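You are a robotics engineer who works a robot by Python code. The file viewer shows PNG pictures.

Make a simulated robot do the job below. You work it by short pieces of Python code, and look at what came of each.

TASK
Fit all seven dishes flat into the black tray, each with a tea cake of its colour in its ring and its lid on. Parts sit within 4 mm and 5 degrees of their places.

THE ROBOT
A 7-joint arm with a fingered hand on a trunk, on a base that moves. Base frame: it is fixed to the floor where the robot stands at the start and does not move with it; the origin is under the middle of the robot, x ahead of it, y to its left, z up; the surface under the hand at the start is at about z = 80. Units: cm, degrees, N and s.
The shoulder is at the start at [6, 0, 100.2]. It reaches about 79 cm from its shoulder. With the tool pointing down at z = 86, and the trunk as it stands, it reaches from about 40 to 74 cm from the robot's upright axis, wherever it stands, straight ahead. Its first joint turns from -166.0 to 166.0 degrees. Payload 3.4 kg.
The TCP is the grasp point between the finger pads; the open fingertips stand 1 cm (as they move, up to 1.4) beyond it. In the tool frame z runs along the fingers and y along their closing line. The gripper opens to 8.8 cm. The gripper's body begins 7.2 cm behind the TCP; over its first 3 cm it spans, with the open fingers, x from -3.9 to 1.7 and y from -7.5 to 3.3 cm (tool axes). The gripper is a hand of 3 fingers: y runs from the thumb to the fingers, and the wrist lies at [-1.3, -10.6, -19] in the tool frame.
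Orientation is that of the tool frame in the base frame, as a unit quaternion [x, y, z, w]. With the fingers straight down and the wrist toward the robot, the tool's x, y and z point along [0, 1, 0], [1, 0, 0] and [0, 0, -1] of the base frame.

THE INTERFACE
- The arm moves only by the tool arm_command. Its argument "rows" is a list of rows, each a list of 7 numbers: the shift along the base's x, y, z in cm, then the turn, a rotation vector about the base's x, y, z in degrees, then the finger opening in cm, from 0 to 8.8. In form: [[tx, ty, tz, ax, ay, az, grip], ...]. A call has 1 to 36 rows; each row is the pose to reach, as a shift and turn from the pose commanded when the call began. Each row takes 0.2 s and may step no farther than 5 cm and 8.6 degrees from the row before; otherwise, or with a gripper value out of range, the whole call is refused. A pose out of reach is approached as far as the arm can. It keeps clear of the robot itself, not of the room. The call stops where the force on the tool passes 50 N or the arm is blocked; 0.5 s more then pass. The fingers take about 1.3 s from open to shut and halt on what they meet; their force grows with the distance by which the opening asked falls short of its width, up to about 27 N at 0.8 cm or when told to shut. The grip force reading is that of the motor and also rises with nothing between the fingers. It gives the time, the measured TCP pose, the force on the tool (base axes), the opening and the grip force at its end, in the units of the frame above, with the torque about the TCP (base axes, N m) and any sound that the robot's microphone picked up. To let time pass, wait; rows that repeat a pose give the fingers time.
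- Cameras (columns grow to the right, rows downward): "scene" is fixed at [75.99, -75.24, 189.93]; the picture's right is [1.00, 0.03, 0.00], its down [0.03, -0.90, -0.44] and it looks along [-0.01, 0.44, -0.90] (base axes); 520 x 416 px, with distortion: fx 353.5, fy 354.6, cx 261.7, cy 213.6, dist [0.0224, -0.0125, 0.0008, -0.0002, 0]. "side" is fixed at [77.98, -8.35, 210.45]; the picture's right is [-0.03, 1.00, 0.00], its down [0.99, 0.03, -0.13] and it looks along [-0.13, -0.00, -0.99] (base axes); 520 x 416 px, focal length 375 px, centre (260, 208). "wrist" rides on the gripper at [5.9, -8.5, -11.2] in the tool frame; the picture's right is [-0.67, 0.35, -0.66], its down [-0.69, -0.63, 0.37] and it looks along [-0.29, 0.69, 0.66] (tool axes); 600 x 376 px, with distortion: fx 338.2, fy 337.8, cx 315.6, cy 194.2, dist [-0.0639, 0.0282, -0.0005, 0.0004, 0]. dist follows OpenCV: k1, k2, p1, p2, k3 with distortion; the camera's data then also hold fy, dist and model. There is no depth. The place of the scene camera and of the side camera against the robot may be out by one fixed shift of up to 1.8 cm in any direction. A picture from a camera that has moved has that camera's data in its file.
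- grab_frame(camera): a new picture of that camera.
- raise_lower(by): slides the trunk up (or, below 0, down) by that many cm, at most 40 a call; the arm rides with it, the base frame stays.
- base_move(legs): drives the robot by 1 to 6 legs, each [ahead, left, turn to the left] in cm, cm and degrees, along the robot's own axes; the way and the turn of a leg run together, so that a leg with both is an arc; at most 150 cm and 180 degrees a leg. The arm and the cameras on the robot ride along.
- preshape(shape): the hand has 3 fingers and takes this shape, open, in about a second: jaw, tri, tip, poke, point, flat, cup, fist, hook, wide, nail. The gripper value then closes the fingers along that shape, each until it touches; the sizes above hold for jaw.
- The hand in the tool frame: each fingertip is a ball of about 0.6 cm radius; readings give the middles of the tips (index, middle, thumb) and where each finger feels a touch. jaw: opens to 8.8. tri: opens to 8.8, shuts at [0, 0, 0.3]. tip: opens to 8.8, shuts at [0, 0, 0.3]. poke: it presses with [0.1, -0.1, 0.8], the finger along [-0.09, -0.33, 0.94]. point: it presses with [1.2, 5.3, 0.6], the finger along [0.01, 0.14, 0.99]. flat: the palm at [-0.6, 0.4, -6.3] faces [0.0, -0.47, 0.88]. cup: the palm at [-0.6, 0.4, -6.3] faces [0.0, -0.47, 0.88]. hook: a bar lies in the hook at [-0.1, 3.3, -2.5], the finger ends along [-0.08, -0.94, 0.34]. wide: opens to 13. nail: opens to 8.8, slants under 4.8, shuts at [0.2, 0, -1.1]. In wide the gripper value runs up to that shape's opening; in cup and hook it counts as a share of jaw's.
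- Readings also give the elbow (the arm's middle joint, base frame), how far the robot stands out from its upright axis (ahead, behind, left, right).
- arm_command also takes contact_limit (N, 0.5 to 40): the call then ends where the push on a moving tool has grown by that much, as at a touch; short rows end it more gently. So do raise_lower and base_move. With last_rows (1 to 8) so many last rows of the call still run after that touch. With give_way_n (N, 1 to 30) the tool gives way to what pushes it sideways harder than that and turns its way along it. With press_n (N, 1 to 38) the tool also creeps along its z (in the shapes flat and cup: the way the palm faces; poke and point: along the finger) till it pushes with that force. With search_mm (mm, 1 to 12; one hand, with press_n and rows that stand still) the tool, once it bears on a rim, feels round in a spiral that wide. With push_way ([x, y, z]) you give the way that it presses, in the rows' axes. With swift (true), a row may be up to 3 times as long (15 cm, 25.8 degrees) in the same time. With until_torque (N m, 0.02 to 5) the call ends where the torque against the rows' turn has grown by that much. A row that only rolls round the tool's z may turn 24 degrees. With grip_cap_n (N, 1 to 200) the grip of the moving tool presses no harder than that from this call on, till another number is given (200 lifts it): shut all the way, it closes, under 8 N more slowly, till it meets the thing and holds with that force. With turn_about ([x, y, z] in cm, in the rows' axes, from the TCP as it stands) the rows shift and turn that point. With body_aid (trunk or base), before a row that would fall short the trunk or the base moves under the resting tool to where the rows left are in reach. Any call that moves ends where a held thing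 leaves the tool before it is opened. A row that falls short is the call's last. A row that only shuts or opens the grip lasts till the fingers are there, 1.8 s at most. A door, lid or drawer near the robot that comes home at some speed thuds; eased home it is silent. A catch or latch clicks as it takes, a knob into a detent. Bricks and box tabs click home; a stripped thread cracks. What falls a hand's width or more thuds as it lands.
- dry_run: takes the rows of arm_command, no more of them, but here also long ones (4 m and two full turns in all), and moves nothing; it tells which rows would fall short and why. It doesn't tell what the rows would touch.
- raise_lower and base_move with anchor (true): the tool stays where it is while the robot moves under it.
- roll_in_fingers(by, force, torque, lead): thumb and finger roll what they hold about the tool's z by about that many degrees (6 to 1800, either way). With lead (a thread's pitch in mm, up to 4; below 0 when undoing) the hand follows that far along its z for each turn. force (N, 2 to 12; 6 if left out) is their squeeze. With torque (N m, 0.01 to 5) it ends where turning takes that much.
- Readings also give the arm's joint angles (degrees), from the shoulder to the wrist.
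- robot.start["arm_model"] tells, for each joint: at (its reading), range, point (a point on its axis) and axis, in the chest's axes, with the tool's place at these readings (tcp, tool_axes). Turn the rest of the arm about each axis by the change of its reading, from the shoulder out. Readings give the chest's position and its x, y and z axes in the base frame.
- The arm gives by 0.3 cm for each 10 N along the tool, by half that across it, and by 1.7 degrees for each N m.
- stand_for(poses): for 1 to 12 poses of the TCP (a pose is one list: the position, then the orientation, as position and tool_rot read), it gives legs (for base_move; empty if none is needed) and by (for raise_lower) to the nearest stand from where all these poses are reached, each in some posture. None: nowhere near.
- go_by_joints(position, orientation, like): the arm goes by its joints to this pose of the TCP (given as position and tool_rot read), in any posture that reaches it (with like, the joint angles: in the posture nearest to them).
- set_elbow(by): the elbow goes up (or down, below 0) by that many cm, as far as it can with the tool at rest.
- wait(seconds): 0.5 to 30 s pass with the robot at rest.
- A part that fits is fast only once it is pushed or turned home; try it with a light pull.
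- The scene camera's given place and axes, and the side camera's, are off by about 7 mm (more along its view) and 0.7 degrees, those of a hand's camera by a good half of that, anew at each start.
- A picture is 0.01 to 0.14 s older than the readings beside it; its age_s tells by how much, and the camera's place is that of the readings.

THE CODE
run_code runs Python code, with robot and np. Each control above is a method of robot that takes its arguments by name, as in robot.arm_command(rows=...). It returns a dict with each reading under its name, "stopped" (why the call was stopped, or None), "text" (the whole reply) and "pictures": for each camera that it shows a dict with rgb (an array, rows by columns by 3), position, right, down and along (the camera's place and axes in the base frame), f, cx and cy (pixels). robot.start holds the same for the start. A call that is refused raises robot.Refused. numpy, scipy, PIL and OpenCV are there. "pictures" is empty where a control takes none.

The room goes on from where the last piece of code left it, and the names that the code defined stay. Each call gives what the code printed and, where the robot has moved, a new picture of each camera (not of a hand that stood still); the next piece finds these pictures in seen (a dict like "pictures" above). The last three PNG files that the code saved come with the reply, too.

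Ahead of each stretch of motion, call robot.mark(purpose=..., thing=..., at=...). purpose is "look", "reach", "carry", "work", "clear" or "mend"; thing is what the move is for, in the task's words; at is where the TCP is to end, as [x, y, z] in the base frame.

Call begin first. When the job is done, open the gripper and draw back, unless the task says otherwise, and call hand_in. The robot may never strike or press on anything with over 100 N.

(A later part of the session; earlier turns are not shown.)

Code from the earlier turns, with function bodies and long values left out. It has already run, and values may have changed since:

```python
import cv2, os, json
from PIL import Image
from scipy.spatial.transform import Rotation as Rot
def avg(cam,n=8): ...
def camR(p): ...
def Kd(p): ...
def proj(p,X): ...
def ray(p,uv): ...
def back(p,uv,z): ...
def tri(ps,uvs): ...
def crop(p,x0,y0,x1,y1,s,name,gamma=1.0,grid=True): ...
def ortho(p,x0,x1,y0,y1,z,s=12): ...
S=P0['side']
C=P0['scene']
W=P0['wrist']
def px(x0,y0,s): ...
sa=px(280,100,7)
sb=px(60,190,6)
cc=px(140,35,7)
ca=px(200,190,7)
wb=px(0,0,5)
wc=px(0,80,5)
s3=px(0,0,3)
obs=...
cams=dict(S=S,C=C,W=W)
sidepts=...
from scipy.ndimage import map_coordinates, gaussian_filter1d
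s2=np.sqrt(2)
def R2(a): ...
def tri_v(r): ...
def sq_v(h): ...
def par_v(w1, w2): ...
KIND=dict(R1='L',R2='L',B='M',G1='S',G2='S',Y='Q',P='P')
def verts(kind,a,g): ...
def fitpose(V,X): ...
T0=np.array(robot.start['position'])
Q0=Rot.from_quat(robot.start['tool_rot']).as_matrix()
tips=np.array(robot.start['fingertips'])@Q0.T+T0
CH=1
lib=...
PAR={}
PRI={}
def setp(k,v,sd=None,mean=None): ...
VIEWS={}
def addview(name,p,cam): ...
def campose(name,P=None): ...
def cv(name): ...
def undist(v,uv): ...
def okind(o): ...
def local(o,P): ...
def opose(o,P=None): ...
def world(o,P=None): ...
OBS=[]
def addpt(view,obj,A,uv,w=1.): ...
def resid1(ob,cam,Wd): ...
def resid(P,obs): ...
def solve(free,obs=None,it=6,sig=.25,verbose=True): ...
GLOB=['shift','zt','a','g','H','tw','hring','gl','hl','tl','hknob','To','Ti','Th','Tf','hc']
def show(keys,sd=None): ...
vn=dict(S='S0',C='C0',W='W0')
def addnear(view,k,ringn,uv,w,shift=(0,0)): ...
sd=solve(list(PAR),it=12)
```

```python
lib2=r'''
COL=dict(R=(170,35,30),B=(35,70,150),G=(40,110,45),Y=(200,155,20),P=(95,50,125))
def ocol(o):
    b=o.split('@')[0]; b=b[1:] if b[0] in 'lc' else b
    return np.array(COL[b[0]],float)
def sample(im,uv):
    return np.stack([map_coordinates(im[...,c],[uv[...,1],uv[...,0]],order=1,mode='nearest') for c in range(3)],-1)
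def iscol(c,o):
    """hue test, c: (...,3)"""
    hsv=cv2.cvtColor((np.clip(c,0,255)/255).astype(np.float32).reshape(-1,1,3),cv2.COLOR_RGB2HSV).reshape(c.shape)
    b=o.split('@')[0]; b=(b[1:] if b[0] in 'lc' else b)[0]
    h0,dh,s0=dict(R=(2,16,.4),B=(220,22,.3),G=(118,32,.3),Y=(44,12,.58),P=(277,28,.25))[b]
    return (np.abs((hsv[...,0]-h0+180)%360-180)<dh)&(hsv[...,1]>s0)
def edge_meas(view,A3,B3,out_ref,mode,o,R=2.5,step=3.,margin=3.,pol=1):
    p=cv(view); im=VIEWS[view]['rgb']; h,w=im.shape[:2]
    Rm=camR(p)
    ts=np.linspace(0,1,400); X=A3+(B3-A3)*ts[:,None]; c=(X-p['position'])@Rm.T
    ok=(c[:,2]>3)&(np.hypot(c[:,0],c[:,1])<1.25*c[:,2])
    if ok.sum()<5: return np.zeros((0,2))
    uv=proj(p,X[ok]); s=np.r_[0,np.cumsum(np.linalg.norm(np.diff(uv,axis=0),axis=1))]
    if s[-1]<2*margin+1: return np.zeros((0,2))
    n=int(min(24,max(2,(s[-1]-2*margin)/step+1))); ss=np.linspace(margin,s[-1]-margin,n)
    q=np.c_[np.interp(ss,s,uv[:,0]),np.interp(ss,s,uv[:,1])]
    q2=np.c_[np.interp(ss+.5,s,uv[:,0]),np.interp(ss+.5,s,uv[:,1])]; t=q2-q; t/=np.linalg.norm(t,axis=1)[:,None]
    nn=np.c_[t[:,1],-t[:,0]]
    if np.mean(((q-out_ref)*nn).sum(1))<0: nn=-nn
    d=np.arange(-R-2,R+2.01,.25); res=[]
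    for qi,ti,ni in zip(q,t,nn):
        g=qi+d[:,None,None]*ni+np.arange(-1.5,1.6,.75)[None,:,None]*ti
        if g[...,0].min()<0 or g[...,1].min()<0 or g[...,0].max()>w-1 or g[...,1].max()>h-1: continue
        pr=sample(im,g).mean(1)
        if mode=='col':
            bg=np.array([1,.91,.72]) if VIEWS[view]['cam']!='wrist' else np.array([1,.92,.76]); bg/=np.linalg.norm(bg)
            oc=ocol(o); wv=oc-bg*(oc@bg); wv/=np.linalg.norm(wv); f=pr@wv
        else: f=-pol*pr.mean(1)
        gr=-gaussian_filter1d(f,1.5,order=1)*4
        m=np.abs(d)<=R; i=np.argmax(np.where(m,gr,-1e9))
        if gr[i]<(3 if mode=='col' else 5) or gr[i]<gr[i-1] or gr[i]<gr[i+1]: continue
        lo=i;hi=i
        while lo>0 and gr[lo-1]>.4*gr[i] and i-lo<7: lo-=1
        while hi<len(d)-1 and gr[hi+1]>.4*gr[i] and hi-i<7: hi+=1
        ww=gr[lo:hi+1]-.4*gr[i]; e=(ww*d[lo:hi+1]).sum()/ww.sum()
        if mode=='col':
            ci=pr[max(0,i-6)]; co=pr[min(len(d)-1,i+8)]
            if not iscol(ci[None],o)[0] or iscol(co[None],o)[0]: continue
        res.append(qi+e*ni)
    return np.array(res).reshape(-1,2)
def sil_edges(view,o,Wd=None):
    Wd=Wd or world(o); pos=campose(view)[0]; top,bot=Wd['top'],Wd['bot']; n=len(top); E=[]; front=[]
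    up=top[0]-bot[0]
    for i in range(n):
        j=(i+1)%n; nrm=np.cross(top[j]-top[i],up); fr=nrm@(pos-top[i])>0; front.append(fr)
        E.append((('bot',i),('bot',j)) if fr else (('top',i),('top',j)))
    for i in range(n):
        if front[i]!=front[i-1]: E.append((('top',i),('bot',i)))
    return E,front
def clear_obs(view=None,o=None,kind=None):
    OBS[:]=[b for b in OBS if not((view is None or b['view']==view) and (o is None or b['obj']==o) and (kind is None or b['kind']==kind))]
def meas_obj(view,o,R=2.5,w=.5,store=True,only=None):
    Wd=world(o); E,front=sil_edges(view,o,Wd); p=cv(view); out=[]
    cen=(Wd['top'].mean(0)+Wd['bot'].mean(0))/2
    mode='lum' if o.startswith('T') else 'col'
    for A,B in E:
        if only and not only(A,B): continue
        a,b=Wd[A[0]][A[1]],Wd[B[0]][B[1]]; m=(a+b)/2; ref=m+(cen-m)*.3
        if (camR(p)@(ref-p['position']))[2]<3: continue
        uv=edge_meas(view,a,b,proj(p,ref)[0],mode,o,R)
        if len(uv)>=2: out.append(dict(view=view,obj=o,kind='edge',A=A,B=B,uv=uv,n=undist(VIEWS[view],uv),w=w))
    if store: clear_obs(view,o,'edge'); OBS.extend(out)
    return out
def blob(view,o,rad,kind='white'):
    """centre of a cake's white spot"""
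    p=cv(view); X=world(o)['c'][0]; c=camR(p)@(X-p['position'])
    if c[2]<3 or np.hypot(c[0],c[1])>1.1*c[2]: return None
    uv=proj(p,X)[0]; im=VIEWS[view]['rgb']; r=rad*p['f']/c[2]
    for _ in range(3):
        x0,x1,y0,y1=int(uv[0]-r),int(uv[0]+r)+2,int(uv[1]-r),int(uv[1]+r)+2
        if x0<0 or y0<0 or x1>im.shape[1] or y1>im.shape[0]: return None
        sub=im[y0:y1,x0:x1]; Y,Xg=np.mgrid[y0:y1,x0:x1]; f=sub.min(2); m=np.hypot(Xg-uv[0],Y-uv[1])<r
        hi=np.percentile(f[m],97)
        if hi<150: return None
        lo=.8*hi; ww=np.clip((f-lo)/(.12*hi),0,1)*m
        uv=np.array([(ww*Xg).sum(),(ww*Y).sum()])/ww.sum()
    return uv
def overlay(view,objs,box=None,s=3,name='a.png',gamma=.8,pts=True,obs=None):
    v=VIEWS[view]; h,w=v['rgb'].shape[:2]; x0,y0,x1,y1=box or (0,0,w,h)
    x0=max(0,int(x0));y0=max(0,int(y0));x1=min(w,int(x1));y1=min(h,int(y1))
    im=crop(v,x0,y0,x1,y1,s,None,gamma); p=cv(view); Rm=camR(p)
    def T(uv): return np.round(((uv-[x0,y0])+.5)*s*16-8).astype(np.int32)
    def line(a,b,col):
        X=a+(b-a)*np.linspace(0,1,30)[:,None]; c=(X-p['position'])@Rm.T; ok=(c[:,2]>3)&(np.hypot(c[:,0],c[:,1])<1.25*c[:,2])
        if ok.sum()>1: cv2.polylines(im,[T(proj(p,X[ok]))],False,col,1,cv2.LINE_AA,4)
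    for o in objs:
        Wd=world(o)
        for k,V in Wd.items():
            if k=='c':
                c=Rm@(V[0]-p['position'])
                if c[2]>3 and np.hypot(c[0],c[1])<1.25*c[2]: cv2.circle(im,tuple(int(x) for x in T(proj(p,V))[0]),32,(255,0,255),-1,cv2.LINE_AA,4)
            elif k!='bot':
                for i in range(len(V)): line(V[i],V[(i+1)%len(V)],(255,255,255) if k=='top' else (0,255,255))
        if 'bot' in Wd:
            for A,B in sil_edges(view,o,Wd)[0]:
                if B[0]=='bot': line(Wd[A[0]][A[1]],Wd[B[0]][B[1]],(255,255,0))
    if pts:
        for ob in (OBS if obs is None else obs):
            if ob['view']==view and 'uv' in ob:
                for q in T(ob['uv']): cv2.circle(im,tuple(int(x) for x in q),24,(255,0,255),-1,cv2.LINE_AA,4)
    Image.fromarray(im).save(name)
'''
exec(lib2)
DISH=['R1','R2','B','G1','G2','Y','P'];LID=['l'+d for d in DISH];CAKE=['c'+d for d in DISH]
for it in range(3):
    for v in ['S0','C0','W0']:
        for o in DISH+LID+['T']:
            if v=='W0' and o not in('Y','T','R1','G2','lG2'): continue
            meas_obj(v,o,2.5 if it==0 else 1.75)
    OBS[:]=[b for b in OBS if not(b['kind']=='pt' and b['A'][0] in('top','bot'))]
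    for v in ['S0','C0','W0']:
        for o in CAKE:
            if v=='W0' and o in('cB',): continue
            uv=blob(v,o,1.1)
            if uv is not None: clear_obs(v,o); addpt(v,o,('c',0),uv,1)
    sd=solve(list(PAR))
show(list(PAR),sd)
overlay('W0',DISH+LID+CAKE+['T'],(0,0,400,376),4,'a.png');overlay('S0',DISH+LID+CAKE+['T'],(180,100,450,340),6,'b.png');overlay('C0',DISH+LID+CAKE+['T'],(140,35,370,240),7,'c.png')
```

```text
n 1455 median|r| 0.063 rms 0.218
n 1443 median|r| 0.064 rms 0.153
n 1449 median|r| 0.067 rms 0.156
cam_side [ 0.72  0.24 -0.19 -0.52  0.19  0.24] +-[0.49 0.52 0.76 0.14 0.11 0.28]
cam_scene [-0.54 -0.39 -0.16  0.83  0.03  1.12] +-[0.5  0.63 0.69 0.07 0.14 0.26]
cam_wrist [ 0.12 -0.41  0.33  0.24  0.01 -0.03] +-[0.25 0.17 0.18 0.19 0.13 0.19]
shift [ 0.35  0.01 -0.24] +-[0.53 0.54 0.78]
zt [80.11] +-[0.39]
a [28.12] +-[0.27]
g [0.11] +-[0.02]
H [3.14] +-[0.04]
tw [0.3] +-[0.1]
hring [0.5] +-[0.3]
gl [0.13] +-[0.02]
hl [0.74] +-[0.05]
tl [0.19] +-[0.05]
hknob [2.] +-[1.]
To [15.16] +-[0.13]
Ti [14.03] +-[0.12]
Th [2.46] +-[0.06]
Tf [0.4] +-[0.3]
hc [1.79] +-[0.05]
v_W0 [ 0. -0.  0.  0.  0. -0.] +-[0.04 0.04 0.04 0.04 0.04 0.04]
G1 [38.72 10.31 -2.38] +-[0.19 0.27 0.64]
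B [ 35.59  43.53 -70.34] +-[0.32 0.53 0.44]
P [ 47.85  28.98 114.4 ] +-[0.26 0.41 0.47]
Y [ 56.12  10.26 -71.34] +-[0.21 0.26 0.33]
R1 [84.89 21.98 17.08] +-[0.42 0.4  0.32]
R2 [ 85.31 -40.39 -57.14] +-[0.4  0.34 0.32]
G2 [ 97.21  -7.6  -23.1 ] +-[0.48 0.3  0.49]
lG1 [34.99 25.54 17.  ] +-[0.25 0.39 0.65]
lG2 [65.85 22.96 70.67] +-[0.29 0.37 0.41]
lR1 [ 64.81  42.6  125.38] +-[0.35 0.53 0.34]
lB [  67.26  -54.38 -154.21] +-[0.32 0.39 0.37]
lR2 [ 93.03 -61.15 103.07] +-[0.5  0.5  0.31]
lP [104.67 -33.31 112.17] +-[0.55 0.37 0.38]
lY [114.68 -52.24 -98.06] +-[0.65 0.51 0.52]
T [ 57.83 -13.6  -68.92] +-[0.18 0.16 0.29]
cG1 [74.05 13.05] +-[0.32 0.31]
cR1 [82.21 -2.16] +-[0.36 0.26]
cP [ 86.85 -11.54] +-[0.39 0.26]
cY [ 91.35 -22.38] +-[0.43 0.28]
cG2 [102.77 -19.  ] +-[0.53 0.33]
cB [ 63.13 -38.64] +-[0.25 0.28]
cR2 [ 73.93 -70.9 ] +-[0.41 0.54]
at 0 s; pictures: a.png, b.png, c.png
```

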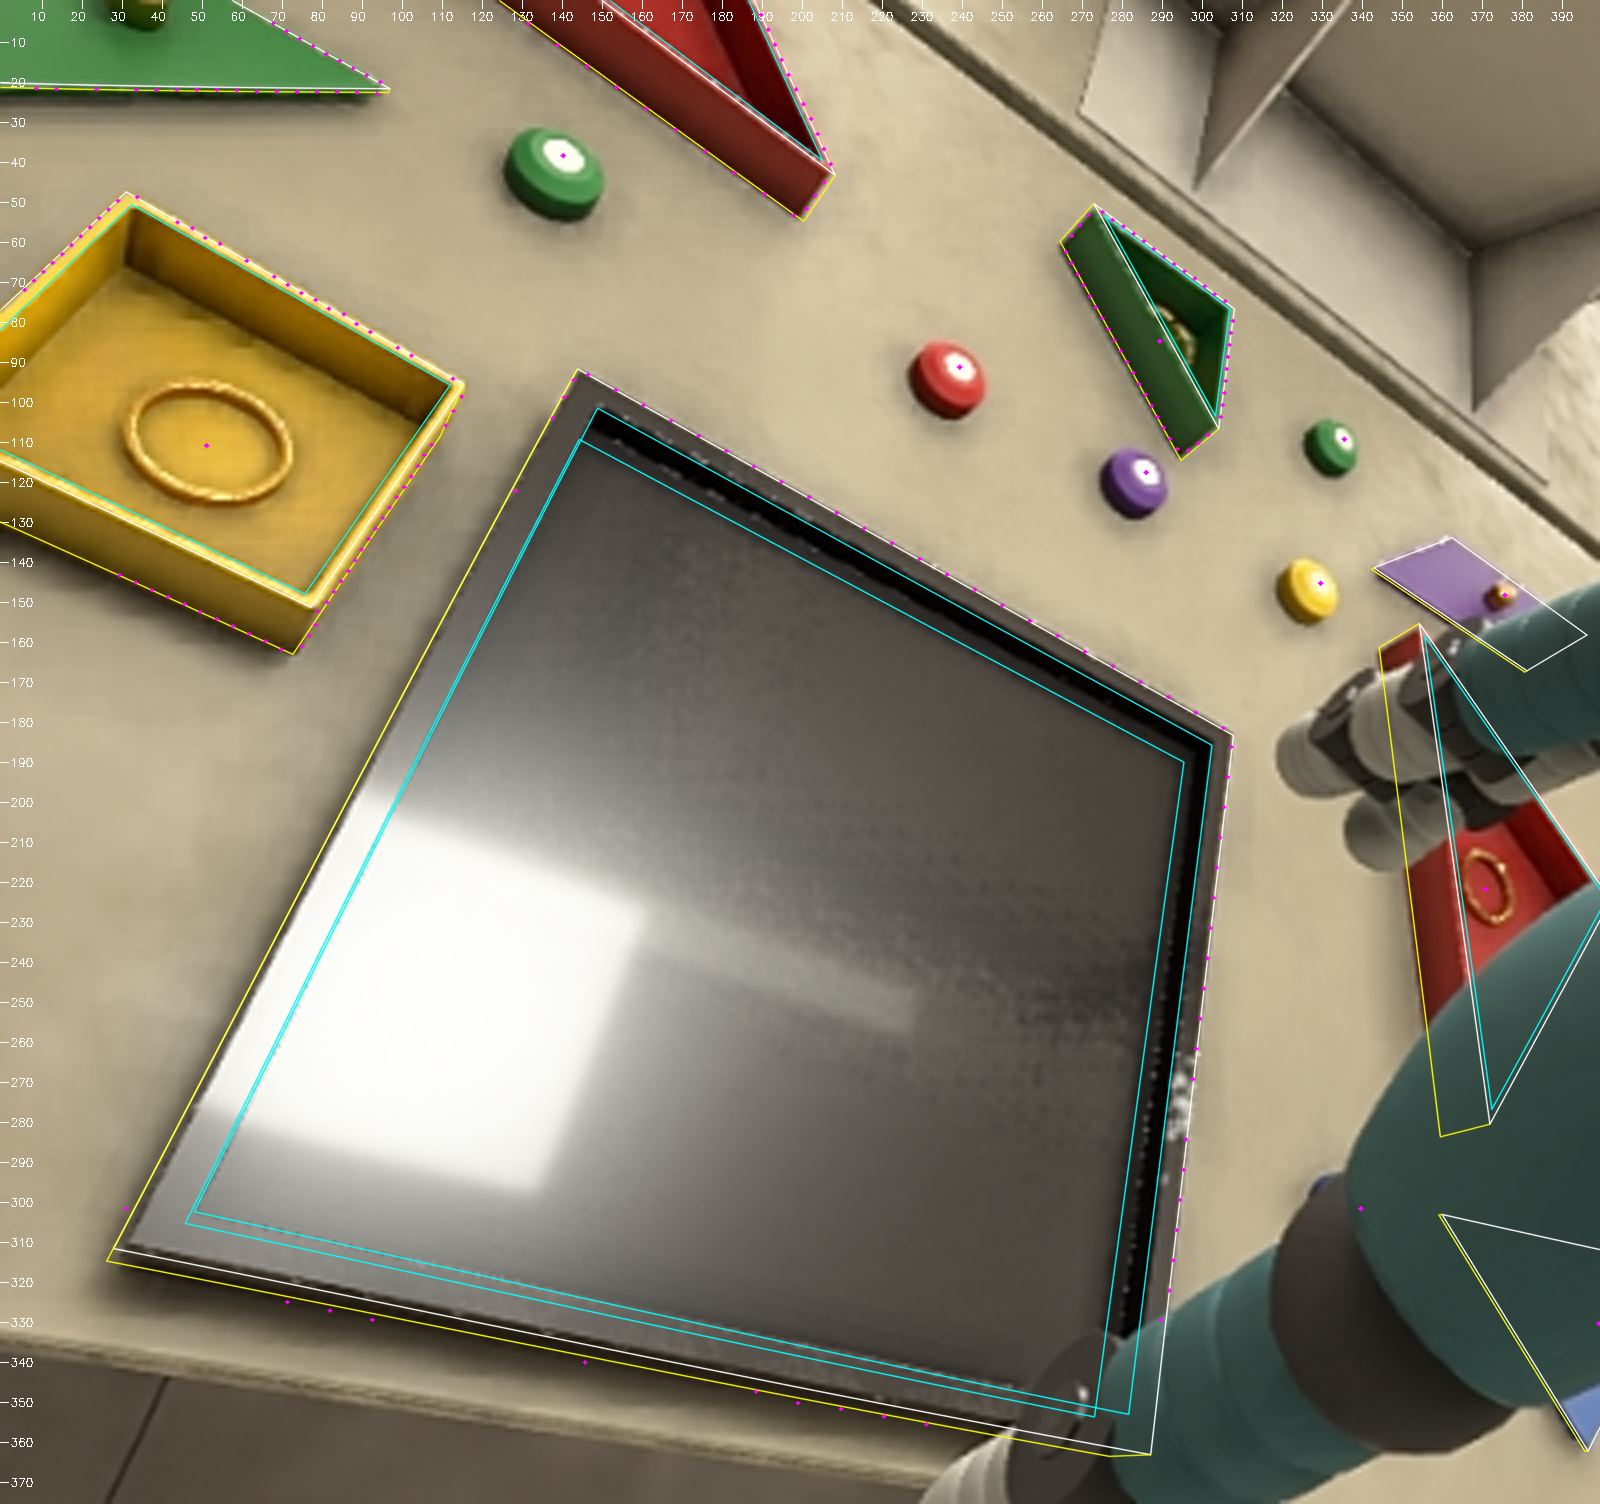

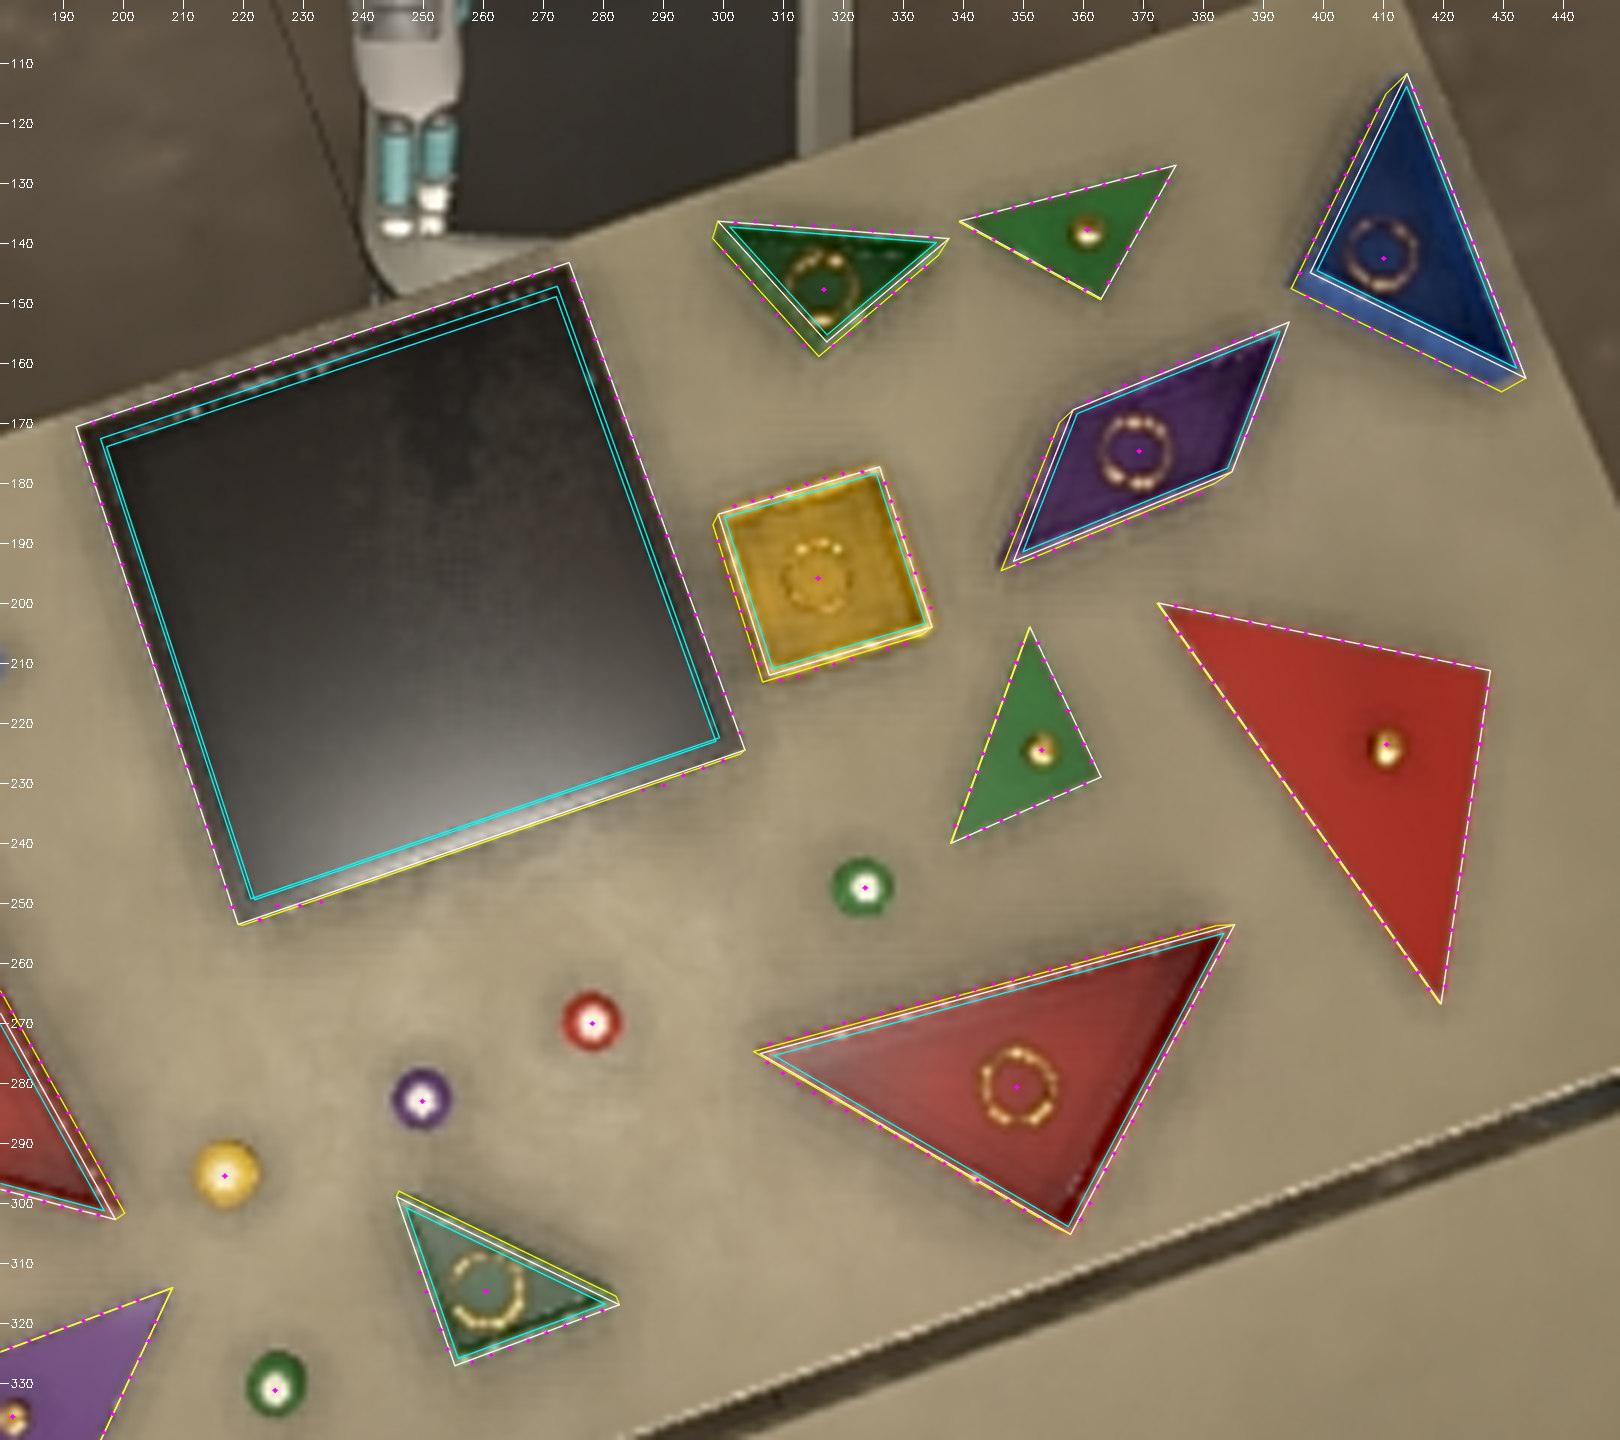

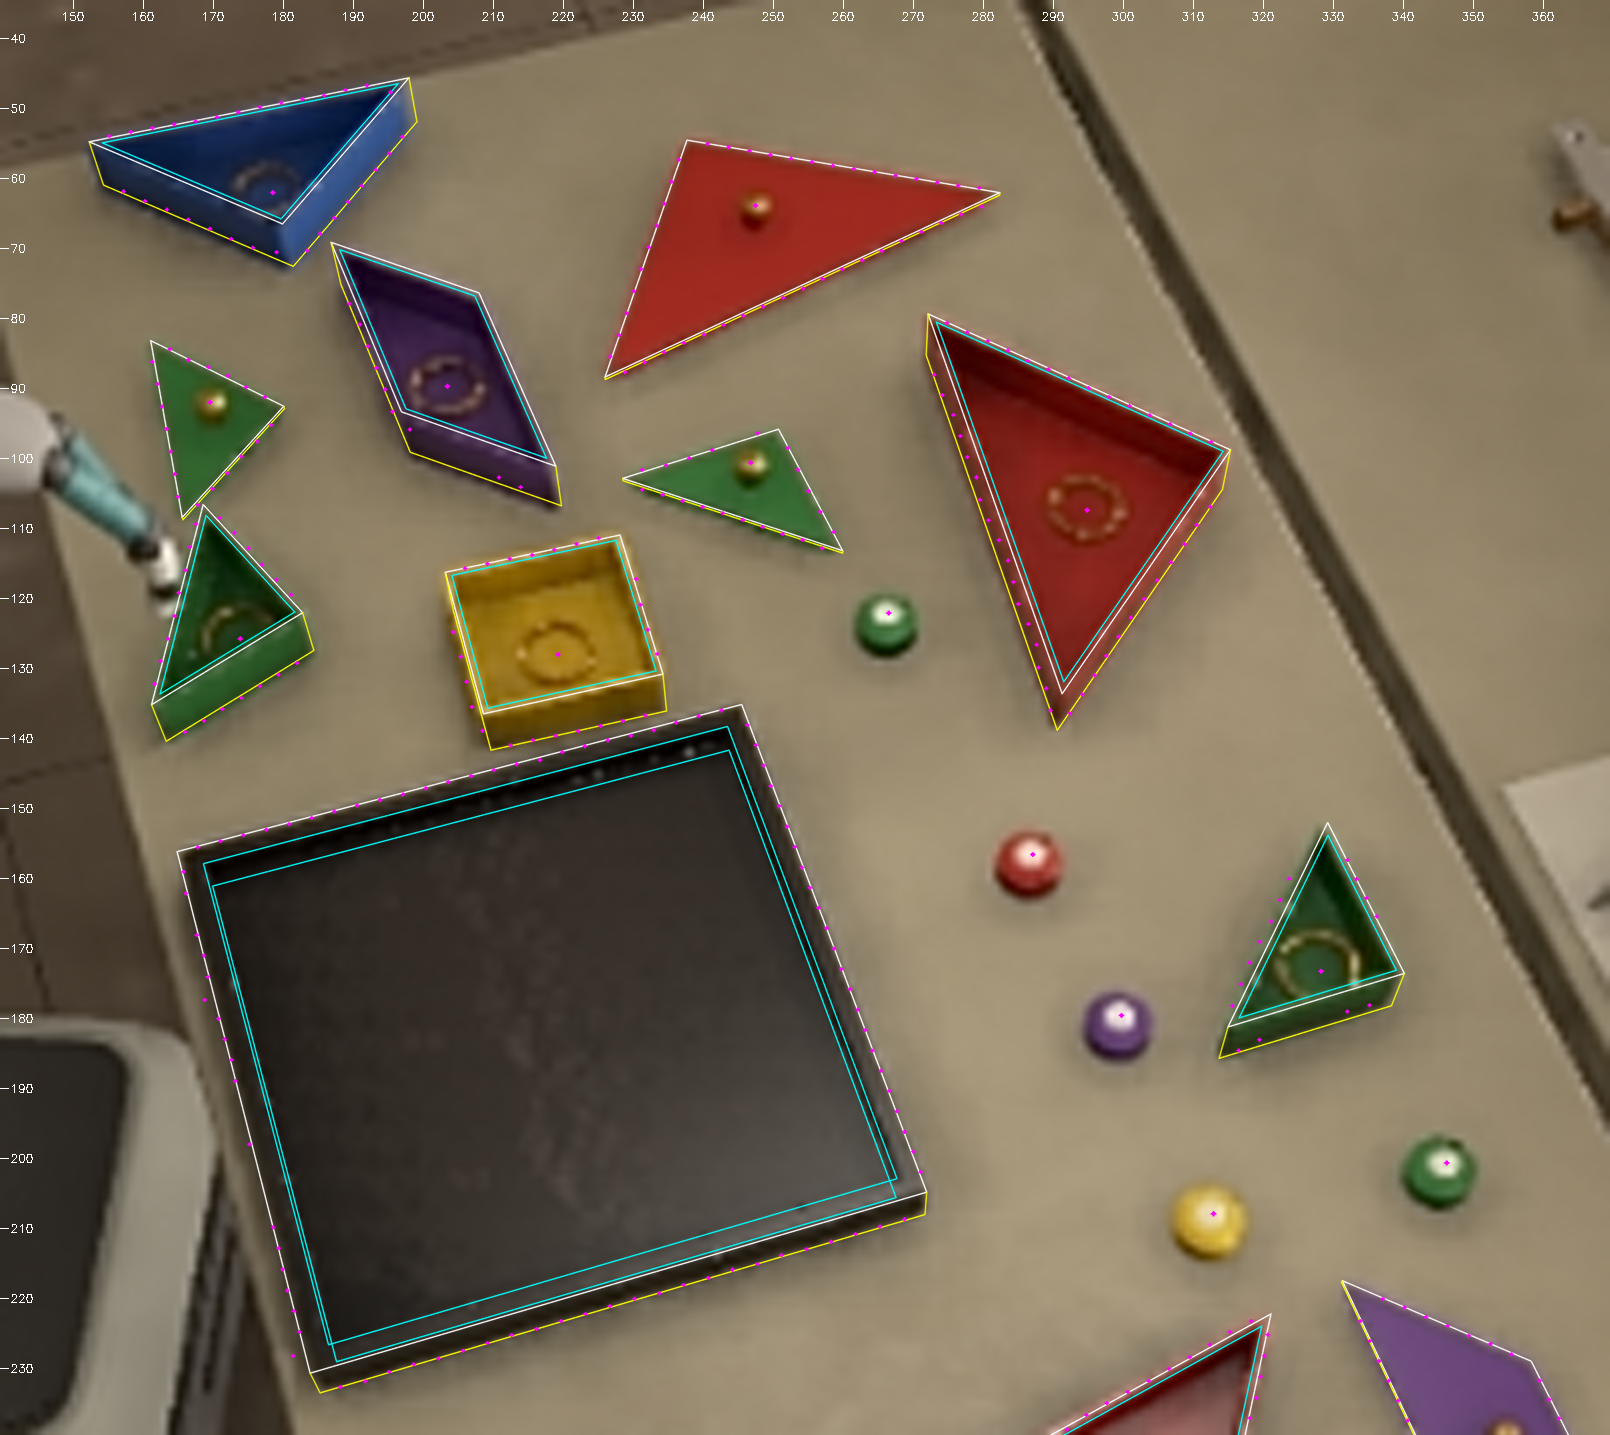

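```python
crop(C,0,80,200,290,7,'a.png',0.6);crop(S,220,0,380,160,8,'b.png',0.6)
print(robot.dry_run(rows=[[10,10,-28,0,0,0,3]]))
```

```text
{'stopped': None, 'text': 'every row is in reach\nfingertips at the last pose, as now bent (base frame): [[56.5, -2.1, 84.7], [56.6, -3.5, 84.6], [46.6, -2.6, 84.8]]', 'every row is in reach': '', 'fingertips at the last pose, as now bent (base frame)': [[56.5, -2.1, 84.7], [56.6, -3.5, 84.6], [46.6, -2.6, 84.8]], 'pictures': {}}
at 0 s; pictures: scene, wrist, side, a.png, b.png
```

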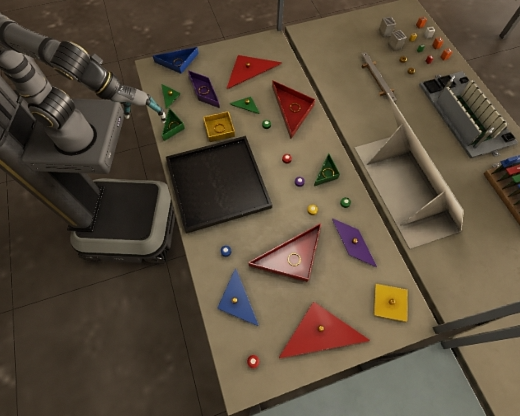

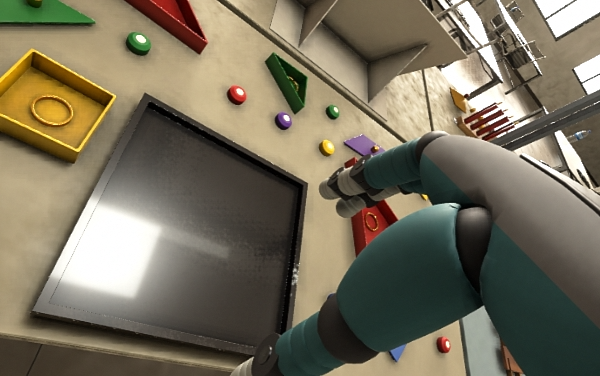

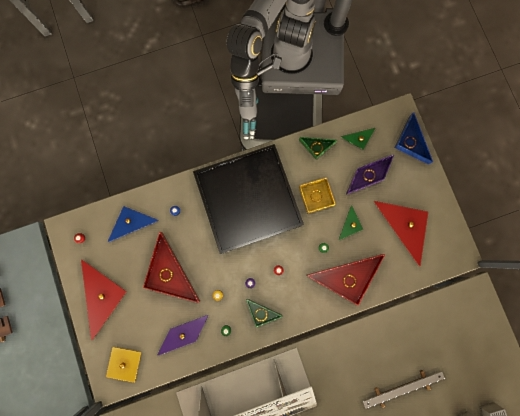

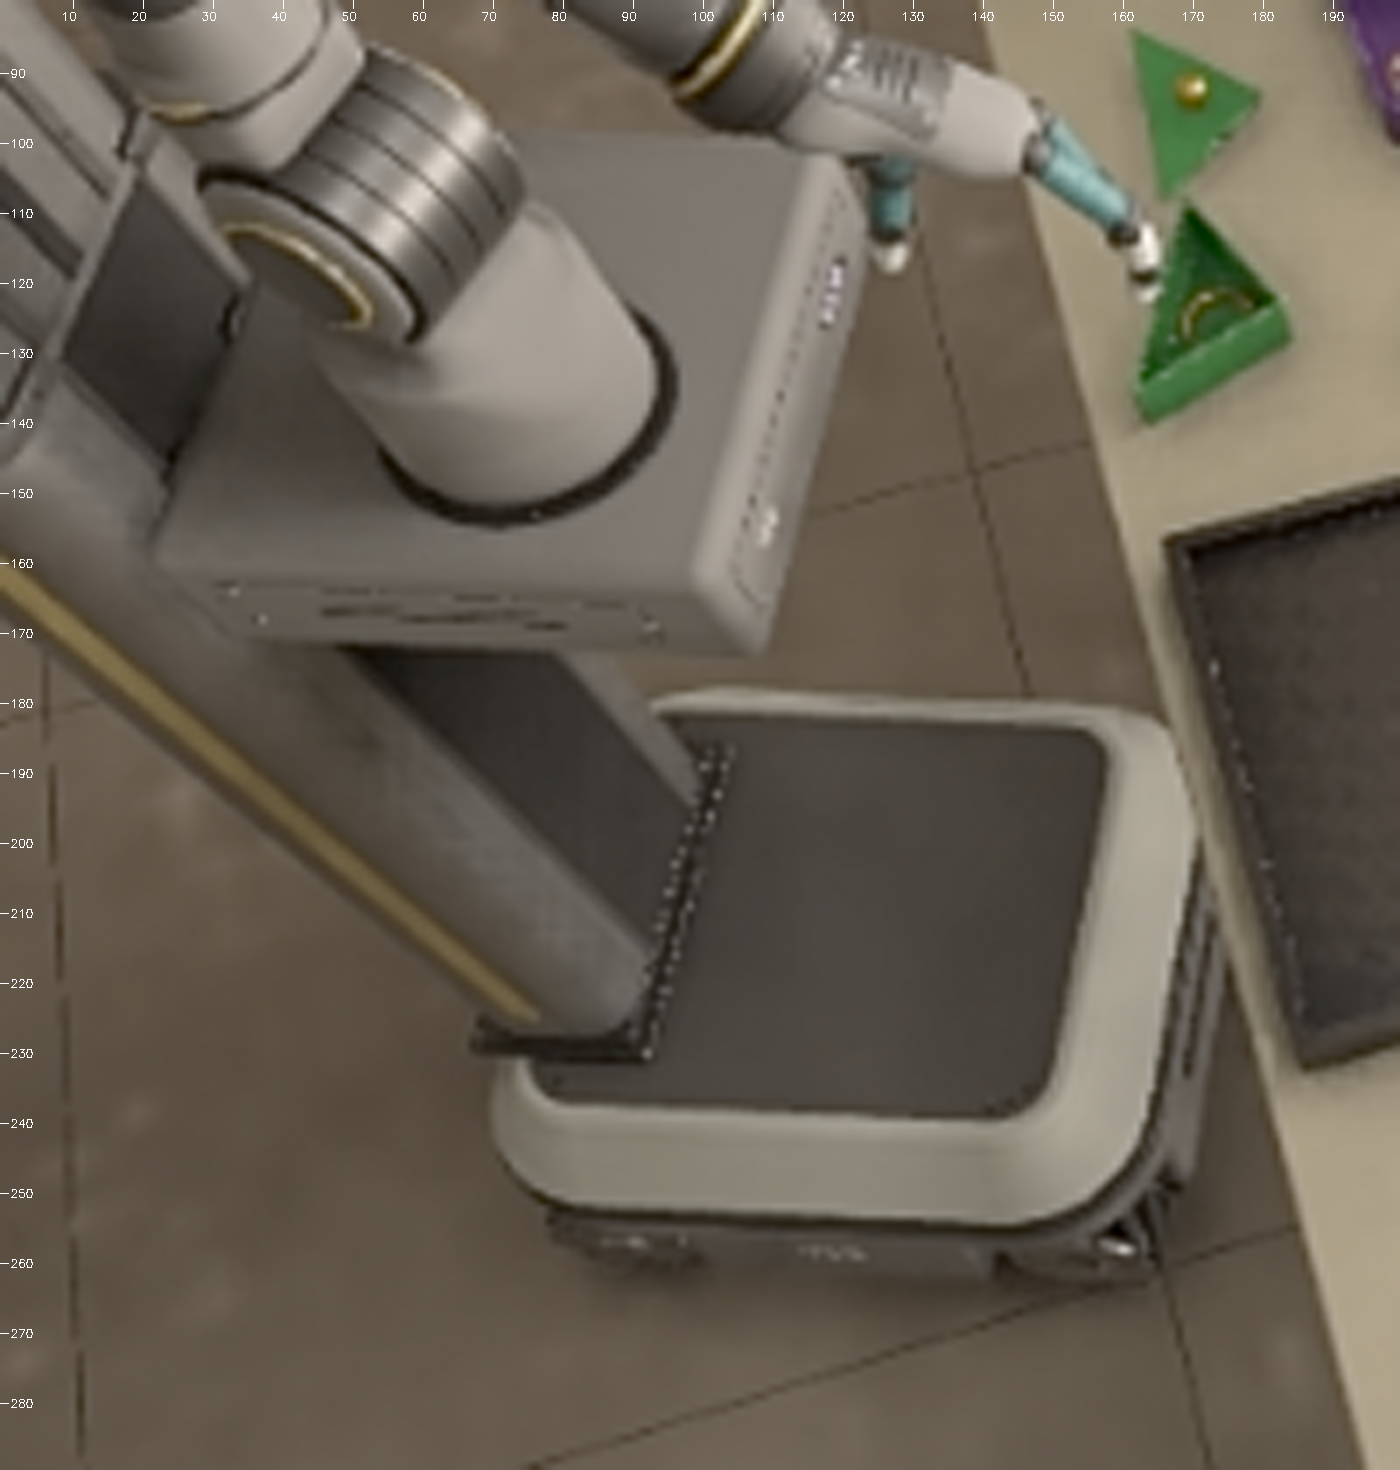

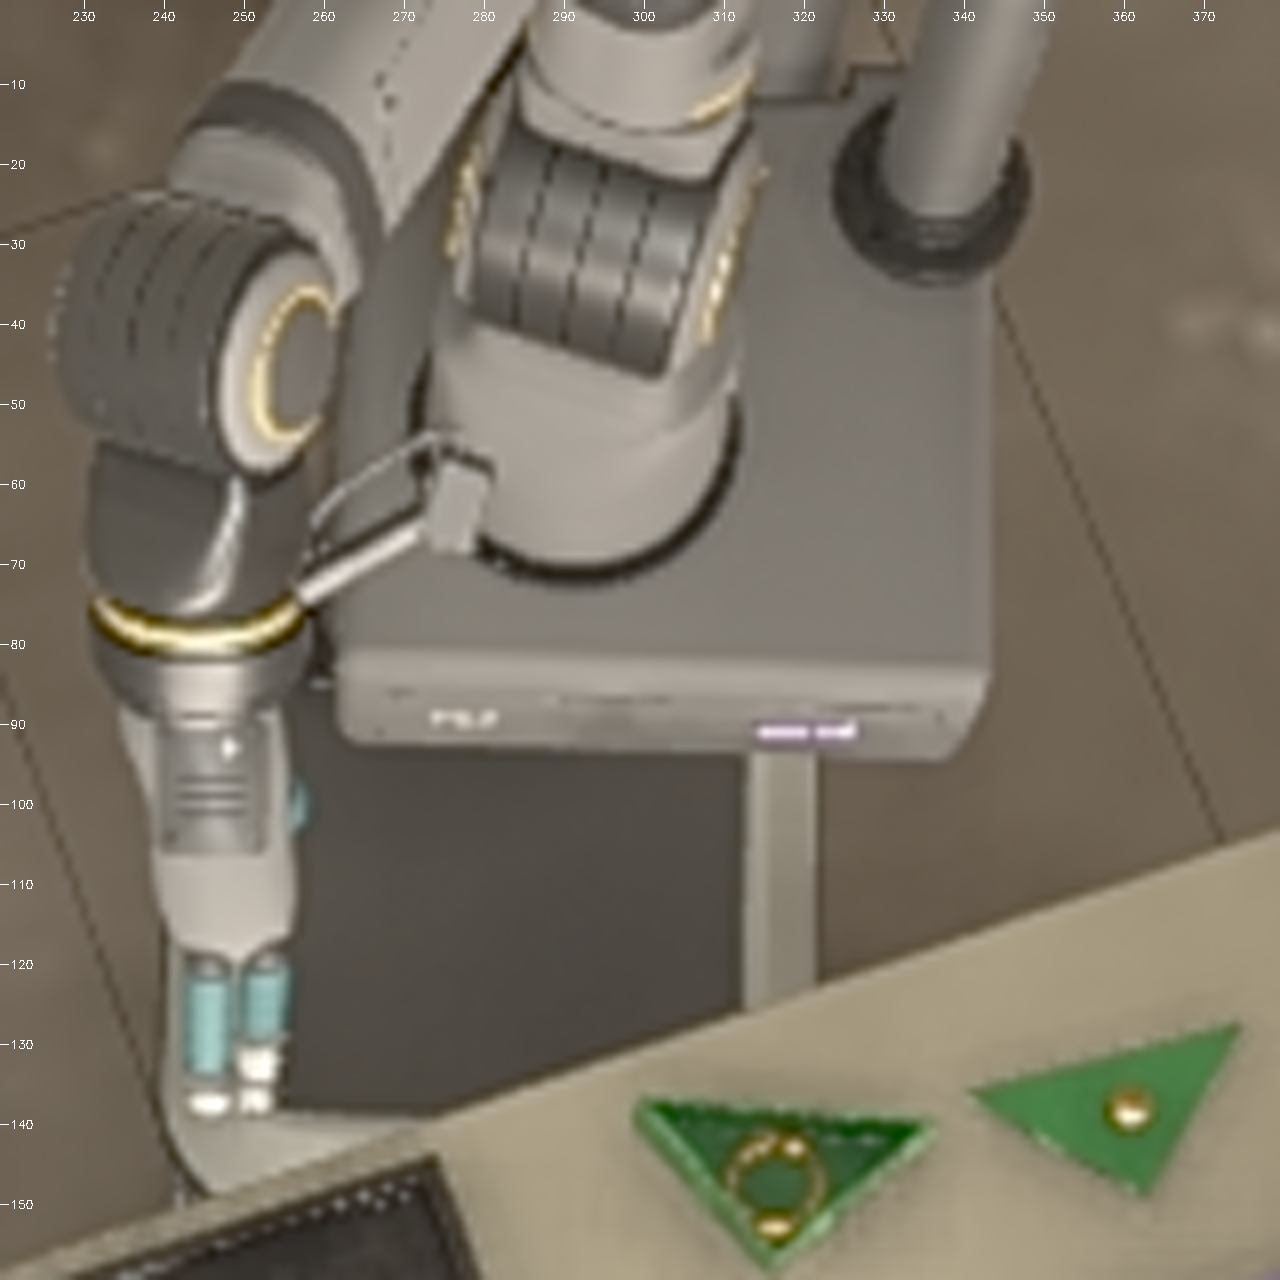

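```python
import time
pa=px(0,80,7);pb=px(220,0,8)
Sc,Cc=cv('S0'),cv('C0')
for n,a,b in [('top FR',pb(337,662),pa(703,578)),('bot FR',pb(345,743),pa(762,655)),('top FL',pb(990,680),pa(833,157)),('led',pb(806,731),pa(833,292)),('base FR',pb(200,1170),pa(1110,1190))]:
    print(n,*tri([Sc,Cc],[a,b]))
print('base top',back(Cc,[pa(1195,830),pa(1145,1150),pa(900,1228),pa(1000,706)],22).round(1))
print('table edge',back(Sc,sidepts['table'],PAR['zt'][0]).round(1))
def Rtool(yaw):
    return Rot.from_euler('z',yaw,degrees=True).as_matrix()@np.array([[0,1,0],[1,0,0],[0,0,-1.]])
def tryp(p,yaw):
    d=np.array(p)-T0
    r=robot.dry_run(rows=[[d[0]*.5,d[1]*.5,d[2]*.3,0,0,yaw*.5,3],[*d,0,0,yaw,3]])
    return r['text'].split('\nfingertips')[0]
t=time.time()
for p,y in [((35,0,83),0),((30,0,71.5),0),((35,0,71.5),0),((45,0,71.5),90),((45,0,71.5),-90),((45,0,83),135),((45,0,83),-135),((72,0,71.5),0),((45,0,71.5),170)]:
    print(p,y,tryp(p,y))
print(time.time()-t)
crop(W,400,0,600,150,7,'a.png',1.0)
```

```text
top FR [ 17.018835   -10.17016645  84.96275956] [array([0.02, 0.35]), array([-0.37, -0.07])]
bot FR [16.9415431  -9.79271002 77.06108113] [array([-0.  , -0.04]), array([0.04, 0.01])]
top FL [15.81280421 19.17208191 82.37302694] [array([-0.02,  1.08]), array([-1.02, -0.28])]
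led [17.3001646  11.20565889 80.61176083] [array([0.  , 0.05]), array([-0.05, -0.01])]
base FR [ 20.97405501 -18.93158127  19.49951916] [array([-0.02,  1.85]), array([-1.96, -0.25])]
base top [[ 24.2   9.   22. ]
 [ 24.7 -16.7  22. ]
 [  8.6 -23.4  22. ]
 [  7.4  18.9  22. ]]
table edge [[ 67.9 -84.4  80.1]
 [ 16.7  44.   80.1]
 [ 78.7  67.   80.1]
 [128.1 -60.1  80.1]]
(35, 0, 83) 0 would fall short: row 2 (row 2: joint 4 at its end (1 is at the shoulder); short by 9.9 cm and 0.0 degrees; the last pose is in reach with the trunk moved by -15.0 cm; with body_aid the robot looks for a place from which the rows are in reach)
(30, 0, 71.5) 0 would fall short: row 2 (row 2: joint 4 at its end (1 is at the shoulder); short by 23.9 cm and 0.0 degrees; no clear posture reaches the last pose from here; it does with the base -7.1 cm ahead and 7.1 to the left; it does with the tool turned by [0.0, 30.0, 0.0] degrees about the base axes; with body_aid the robot looks for a place from which the rows are in reach)
(35, 0, 71.5) 0 would fall short: row 2 (row 2: joint 4 at its end (1 is at the shoulder); short by 19.3 cm and 0.0 degrees; the last pose is in reach with the trunk moved by 5.0 cm; with body_aid the robot looks for a place from which the rows are in reach)
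(45, 0, 71.5) 90 every row is in reach
(45, 0, 71.5) -90 every row is in reach
(45, 0, 83) 135 every row is in reach
(45, 0, 83) -135 every row is in reach
(72, 0, 71.5) 0 every row is in reach
(45, 0, 71.5) 170 every row is in reach
2.9769017696380615
at 0 s; pictures: scene, wrist, side, a.png
```

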